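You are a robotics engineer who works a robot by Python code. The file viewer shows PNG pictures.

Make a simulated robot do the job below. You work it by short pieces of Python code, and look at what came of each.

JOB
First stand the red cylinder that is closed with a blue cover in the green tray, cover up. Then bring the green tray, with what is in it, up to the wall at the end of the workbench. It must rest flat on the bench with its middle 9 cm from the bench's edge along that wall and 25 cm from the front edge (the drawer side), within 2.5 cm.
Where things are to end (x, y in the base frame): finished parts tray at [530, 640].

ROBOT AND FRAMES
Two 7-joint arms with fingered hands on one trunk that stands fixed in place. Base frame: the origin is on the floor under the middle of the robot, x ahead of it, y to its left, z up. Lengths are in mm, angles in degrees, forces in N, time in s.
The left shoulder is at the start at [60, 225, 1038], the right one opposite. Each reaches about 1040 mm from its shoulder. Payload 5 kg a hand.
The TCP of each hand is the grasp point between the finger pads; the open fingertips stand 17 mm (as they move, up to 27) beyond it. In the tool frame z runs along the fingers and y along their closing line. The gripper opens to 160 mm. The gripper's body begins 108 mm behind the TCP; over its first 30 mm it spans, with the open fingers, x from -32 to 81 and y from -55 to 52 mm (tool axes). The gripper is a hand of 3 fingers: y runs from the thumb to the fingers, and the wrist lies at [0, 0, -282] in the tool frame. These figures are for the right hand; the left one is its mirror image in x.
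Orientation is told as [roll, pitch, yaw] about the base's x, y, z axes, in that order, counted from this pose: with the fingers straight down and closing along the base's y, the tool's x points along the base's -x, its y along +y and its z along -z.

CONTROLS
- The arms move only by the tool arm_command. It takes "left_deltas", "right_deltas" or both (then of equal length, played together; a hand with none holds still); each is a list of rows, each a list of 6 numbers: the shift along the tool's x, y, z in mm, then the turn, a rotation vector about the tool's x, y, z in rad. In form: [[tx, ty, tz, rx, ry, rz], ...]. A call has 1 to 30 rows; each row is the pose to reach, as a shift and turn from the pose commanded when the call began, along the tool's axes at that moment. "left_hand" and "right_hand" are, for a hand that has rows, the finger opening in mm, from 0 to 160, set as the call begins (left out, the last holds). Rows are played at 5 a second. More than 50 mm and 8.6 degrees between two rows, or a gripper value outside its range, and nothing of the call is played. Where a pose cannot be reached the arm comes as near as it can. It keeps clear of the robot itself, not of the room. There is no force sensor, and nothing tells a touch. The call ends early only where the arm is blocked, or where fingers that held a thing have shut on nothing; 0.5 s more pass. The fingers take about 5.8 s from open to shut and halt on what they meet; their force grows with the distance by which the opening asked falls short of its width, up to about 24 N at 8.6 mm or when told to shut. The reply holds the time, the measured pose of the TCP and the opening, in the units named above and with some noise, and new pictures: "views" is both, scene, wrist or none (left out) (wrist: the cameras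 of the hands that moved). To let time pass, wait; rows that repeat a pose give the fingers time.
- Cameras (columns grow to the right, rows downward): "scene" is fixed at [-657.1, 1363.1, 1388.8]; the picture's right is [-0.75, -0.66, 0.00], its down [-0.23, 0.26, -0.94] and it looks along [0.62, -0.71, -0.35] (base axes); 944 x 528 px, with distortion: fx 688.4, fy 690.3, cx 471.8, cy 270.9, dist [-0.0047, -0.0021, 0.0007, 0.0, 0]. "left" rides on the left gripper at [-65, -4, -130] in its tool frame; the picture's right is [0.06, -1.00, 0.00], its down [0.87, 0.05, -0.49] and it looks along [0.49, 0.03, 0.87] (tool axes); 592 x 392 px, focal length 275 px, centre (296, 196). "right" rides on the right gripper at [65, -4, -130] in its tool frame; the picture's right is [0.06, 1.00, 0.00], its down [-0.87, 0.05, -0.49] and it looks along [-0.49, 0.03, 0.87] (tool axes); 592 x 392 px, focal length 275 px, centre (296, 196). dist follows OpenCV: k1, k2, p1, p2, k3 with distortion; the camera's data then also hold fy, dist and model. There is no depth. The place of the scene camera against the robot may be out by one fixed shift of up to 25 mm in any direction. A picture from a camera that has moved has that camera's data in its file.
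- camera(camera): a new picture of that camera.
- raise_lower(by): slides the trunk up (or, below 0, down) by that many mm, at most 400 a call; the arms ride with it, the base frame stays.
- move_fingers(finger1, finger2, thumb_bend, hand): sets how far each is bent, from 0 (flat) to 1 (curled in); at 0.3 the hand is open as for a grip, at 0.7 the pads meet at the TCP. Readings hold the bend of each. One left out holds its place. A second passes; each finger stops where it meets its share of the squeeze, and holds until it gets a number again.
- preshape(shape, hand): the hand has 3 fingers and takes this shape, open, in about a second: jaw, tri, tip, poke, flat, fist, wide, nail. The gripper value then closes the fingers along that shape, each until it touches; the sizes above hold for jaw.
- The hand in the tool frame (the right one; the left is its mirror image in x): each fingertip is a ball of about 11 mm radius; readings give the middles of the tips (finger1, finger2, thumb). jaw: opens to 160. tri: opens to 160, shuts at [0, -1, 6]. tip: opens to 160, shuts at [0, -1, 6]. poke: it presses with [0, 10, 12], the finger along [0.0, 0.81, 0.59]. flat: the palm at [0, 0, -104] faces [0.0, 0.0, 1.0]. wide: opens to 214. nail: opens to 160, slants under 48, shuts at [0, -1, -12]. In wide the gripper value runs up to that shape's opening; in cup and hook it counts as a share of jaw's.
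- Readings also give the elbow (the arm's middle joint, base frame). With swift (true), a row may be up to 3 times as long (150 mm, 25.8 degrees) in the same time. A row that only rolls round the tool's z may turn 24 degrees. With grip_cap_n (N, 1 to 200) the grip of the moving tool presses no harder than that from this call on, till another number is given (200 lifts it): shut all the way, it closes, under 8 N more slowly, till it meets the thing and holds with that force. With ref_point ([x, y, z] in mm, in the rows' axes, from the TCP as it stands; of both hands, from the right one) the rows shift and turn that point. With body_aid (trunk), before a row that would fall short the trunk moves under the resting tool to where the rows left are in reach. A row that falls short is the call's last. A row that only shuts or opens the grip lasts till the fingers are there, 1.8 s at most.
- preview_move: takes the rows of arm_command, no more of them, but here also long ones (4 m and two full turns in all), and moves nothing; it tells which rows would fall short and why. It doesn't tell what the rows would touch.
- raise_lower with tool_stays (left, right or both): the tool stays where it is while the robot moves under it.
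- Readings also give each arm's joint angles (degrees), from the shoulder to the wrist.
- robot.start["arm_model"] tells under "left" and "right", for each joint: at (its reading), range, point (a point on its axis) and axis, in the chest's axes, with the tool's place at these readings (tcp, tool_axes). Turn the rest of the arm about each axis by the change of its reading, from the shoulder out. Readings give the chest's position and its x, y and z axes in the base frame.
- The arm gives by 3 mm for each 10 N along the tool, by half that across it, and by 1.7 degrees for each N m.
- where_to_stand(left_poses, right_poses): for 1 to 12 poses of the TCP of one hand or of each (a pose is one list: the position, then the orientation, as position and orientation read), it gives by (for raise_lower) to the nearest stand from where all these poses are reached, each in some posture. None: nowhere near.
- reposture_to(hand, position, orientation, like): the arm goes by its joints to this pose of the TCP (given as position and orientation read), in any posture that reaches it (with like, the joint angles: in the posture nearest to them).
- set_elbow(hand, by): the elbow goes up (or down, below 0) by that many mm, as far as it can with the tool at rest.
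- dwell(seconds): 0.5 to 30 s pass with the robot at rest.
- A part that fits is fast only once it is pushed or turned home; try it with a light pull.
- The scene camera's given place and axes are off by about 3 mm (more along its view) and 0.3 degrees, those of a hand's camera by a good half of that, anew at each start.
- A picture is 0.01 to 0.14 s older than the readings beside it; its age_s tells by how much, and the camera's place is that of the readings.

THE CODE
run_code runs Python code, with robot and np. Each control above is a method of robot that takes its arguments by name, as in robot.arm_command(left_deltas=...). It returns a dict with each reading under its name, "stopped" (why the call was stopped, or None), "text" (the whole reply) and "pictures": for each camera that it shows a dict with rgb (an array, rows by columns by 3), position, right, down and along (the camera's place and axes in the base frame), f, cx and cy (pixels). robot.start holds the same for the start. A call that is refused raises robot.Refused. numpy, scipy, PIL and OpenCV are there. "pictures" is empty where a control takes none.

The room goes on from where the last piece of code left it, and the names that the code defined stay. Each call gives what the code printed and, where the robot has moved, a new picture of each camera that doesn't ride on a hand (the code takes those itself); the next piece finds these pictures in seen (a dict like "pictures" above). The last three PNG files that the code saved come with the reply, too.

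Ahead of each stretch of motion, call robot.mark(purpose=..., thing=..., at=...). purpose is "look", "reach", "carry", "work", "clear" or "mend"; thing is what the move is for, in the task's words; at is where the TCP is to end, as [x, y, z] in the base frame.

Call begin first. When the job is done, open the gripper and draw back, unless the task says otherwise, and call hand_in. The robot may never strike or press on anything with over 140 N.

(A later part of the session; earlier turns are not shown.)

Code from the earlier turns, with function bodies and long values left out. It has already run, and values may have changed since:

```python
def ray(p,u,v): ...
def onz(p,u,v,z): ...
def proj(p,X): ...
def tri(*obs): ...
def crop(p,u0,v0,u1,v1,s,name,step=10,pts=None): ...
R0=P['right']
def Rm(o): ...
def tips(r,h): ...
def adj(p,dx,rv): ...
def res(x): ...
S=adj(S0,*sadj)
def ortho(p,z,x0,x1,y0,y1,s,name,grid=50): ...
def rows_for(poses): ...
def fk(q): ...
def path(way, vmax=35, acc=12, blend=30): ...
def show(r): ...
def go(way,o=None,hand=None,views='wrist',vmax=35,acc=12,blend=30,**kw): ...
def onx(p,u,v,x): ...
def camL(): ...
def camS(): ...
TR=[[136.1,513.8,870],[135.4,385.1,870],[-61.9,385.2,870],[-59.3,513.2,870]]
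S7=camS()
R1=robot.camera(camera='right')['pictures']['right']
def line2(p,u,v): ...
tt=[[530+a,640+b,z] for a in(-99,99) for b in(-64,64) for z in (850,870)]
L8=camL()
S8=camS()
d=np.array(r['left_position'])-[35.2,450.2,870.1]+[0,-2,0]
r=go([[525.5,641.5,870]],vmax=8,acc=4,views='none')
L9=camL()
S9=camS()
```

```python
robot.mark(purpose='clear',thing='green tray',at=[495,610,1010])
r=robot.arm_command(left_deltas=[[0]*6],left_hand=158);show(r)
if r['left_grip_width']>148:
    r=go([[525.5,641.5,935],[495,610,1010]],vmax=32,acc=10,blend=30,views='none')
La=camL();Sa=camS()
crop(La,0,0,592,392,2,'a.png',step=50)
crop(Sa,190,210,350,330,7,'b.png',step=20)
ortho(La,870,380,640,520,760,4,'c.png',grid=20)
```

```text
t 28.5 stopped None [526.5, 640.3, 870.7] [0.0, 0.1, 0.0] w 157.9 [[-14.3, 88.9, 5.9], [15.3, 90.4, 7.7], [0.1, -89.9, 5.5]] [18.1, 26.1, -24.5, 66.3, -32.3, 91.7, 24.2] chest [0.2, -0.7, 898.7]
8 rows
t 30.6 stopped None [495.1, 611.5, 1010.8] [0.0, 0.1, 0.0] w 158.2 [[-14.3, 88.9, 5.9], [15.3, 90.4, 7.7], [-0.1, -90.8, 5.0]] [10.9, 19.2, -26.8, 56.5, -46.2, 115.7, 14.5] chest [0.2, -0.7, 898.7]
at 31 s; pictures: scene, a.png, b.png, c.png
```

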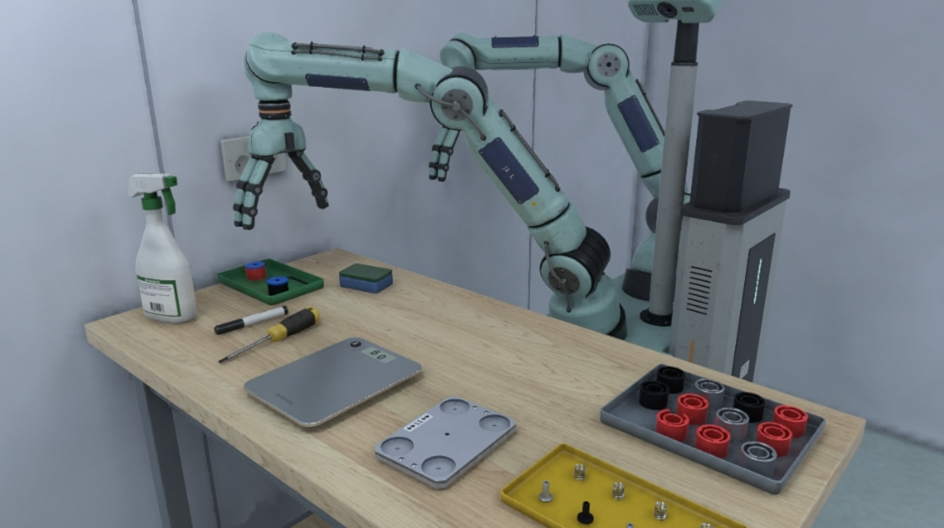

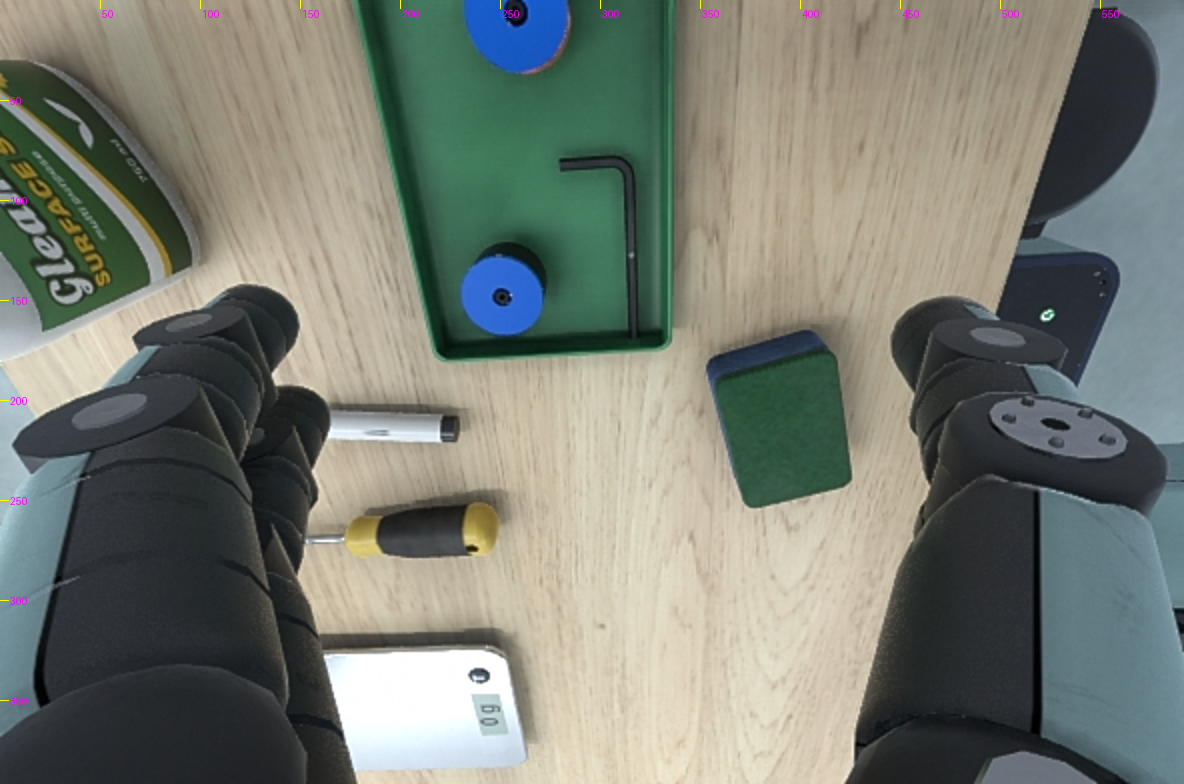

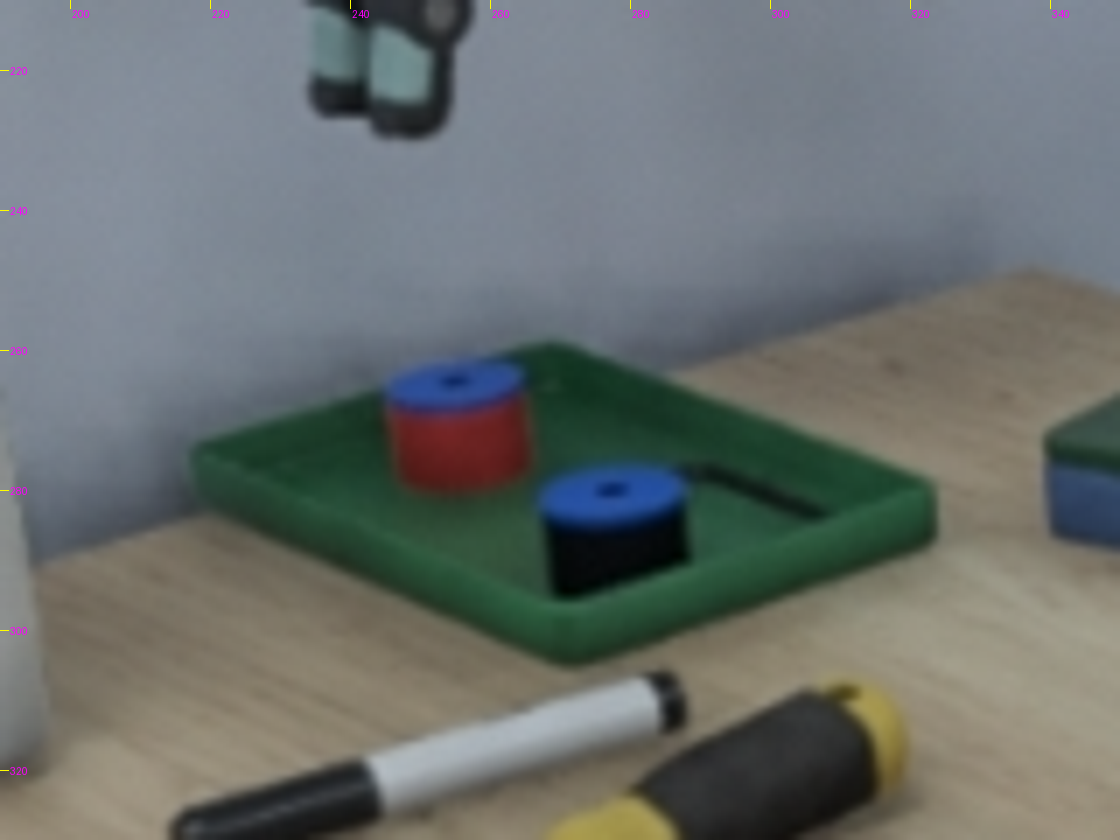

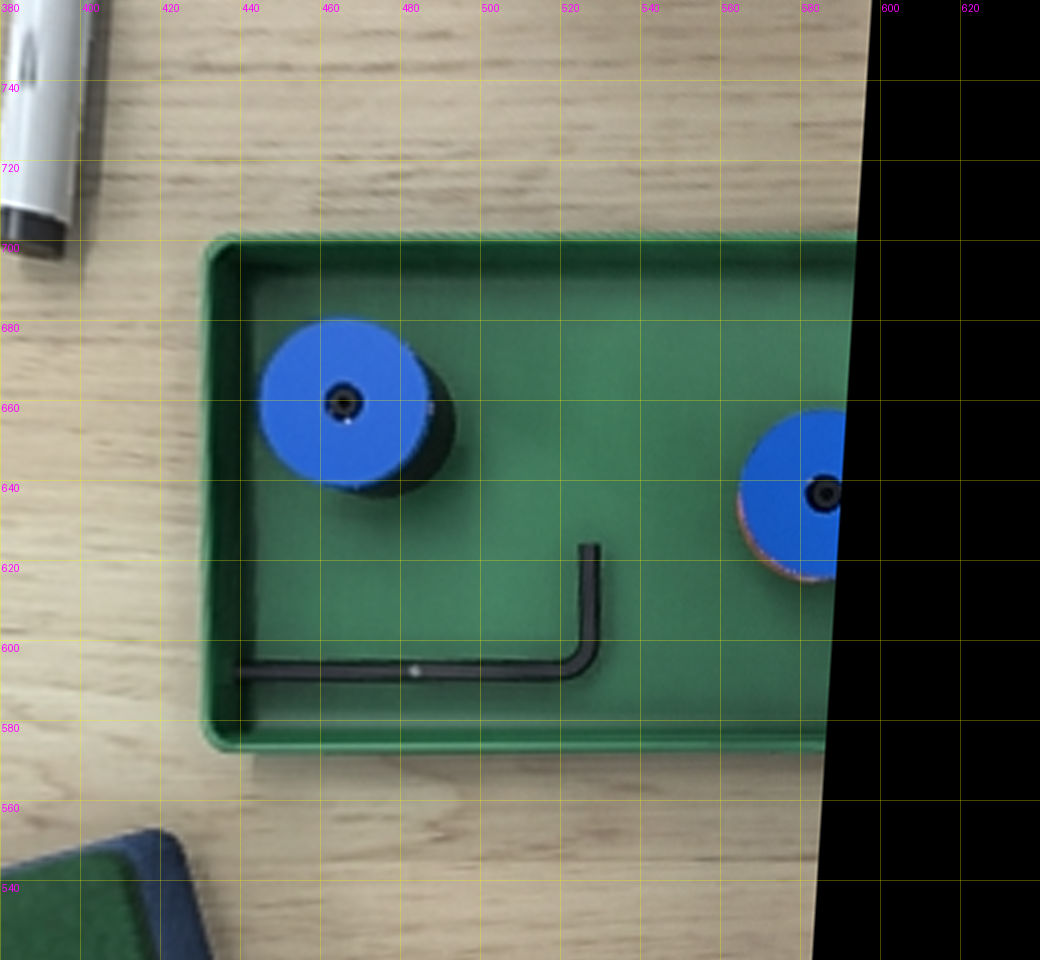

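Request:
hand_in()

```text
Handed in.
```

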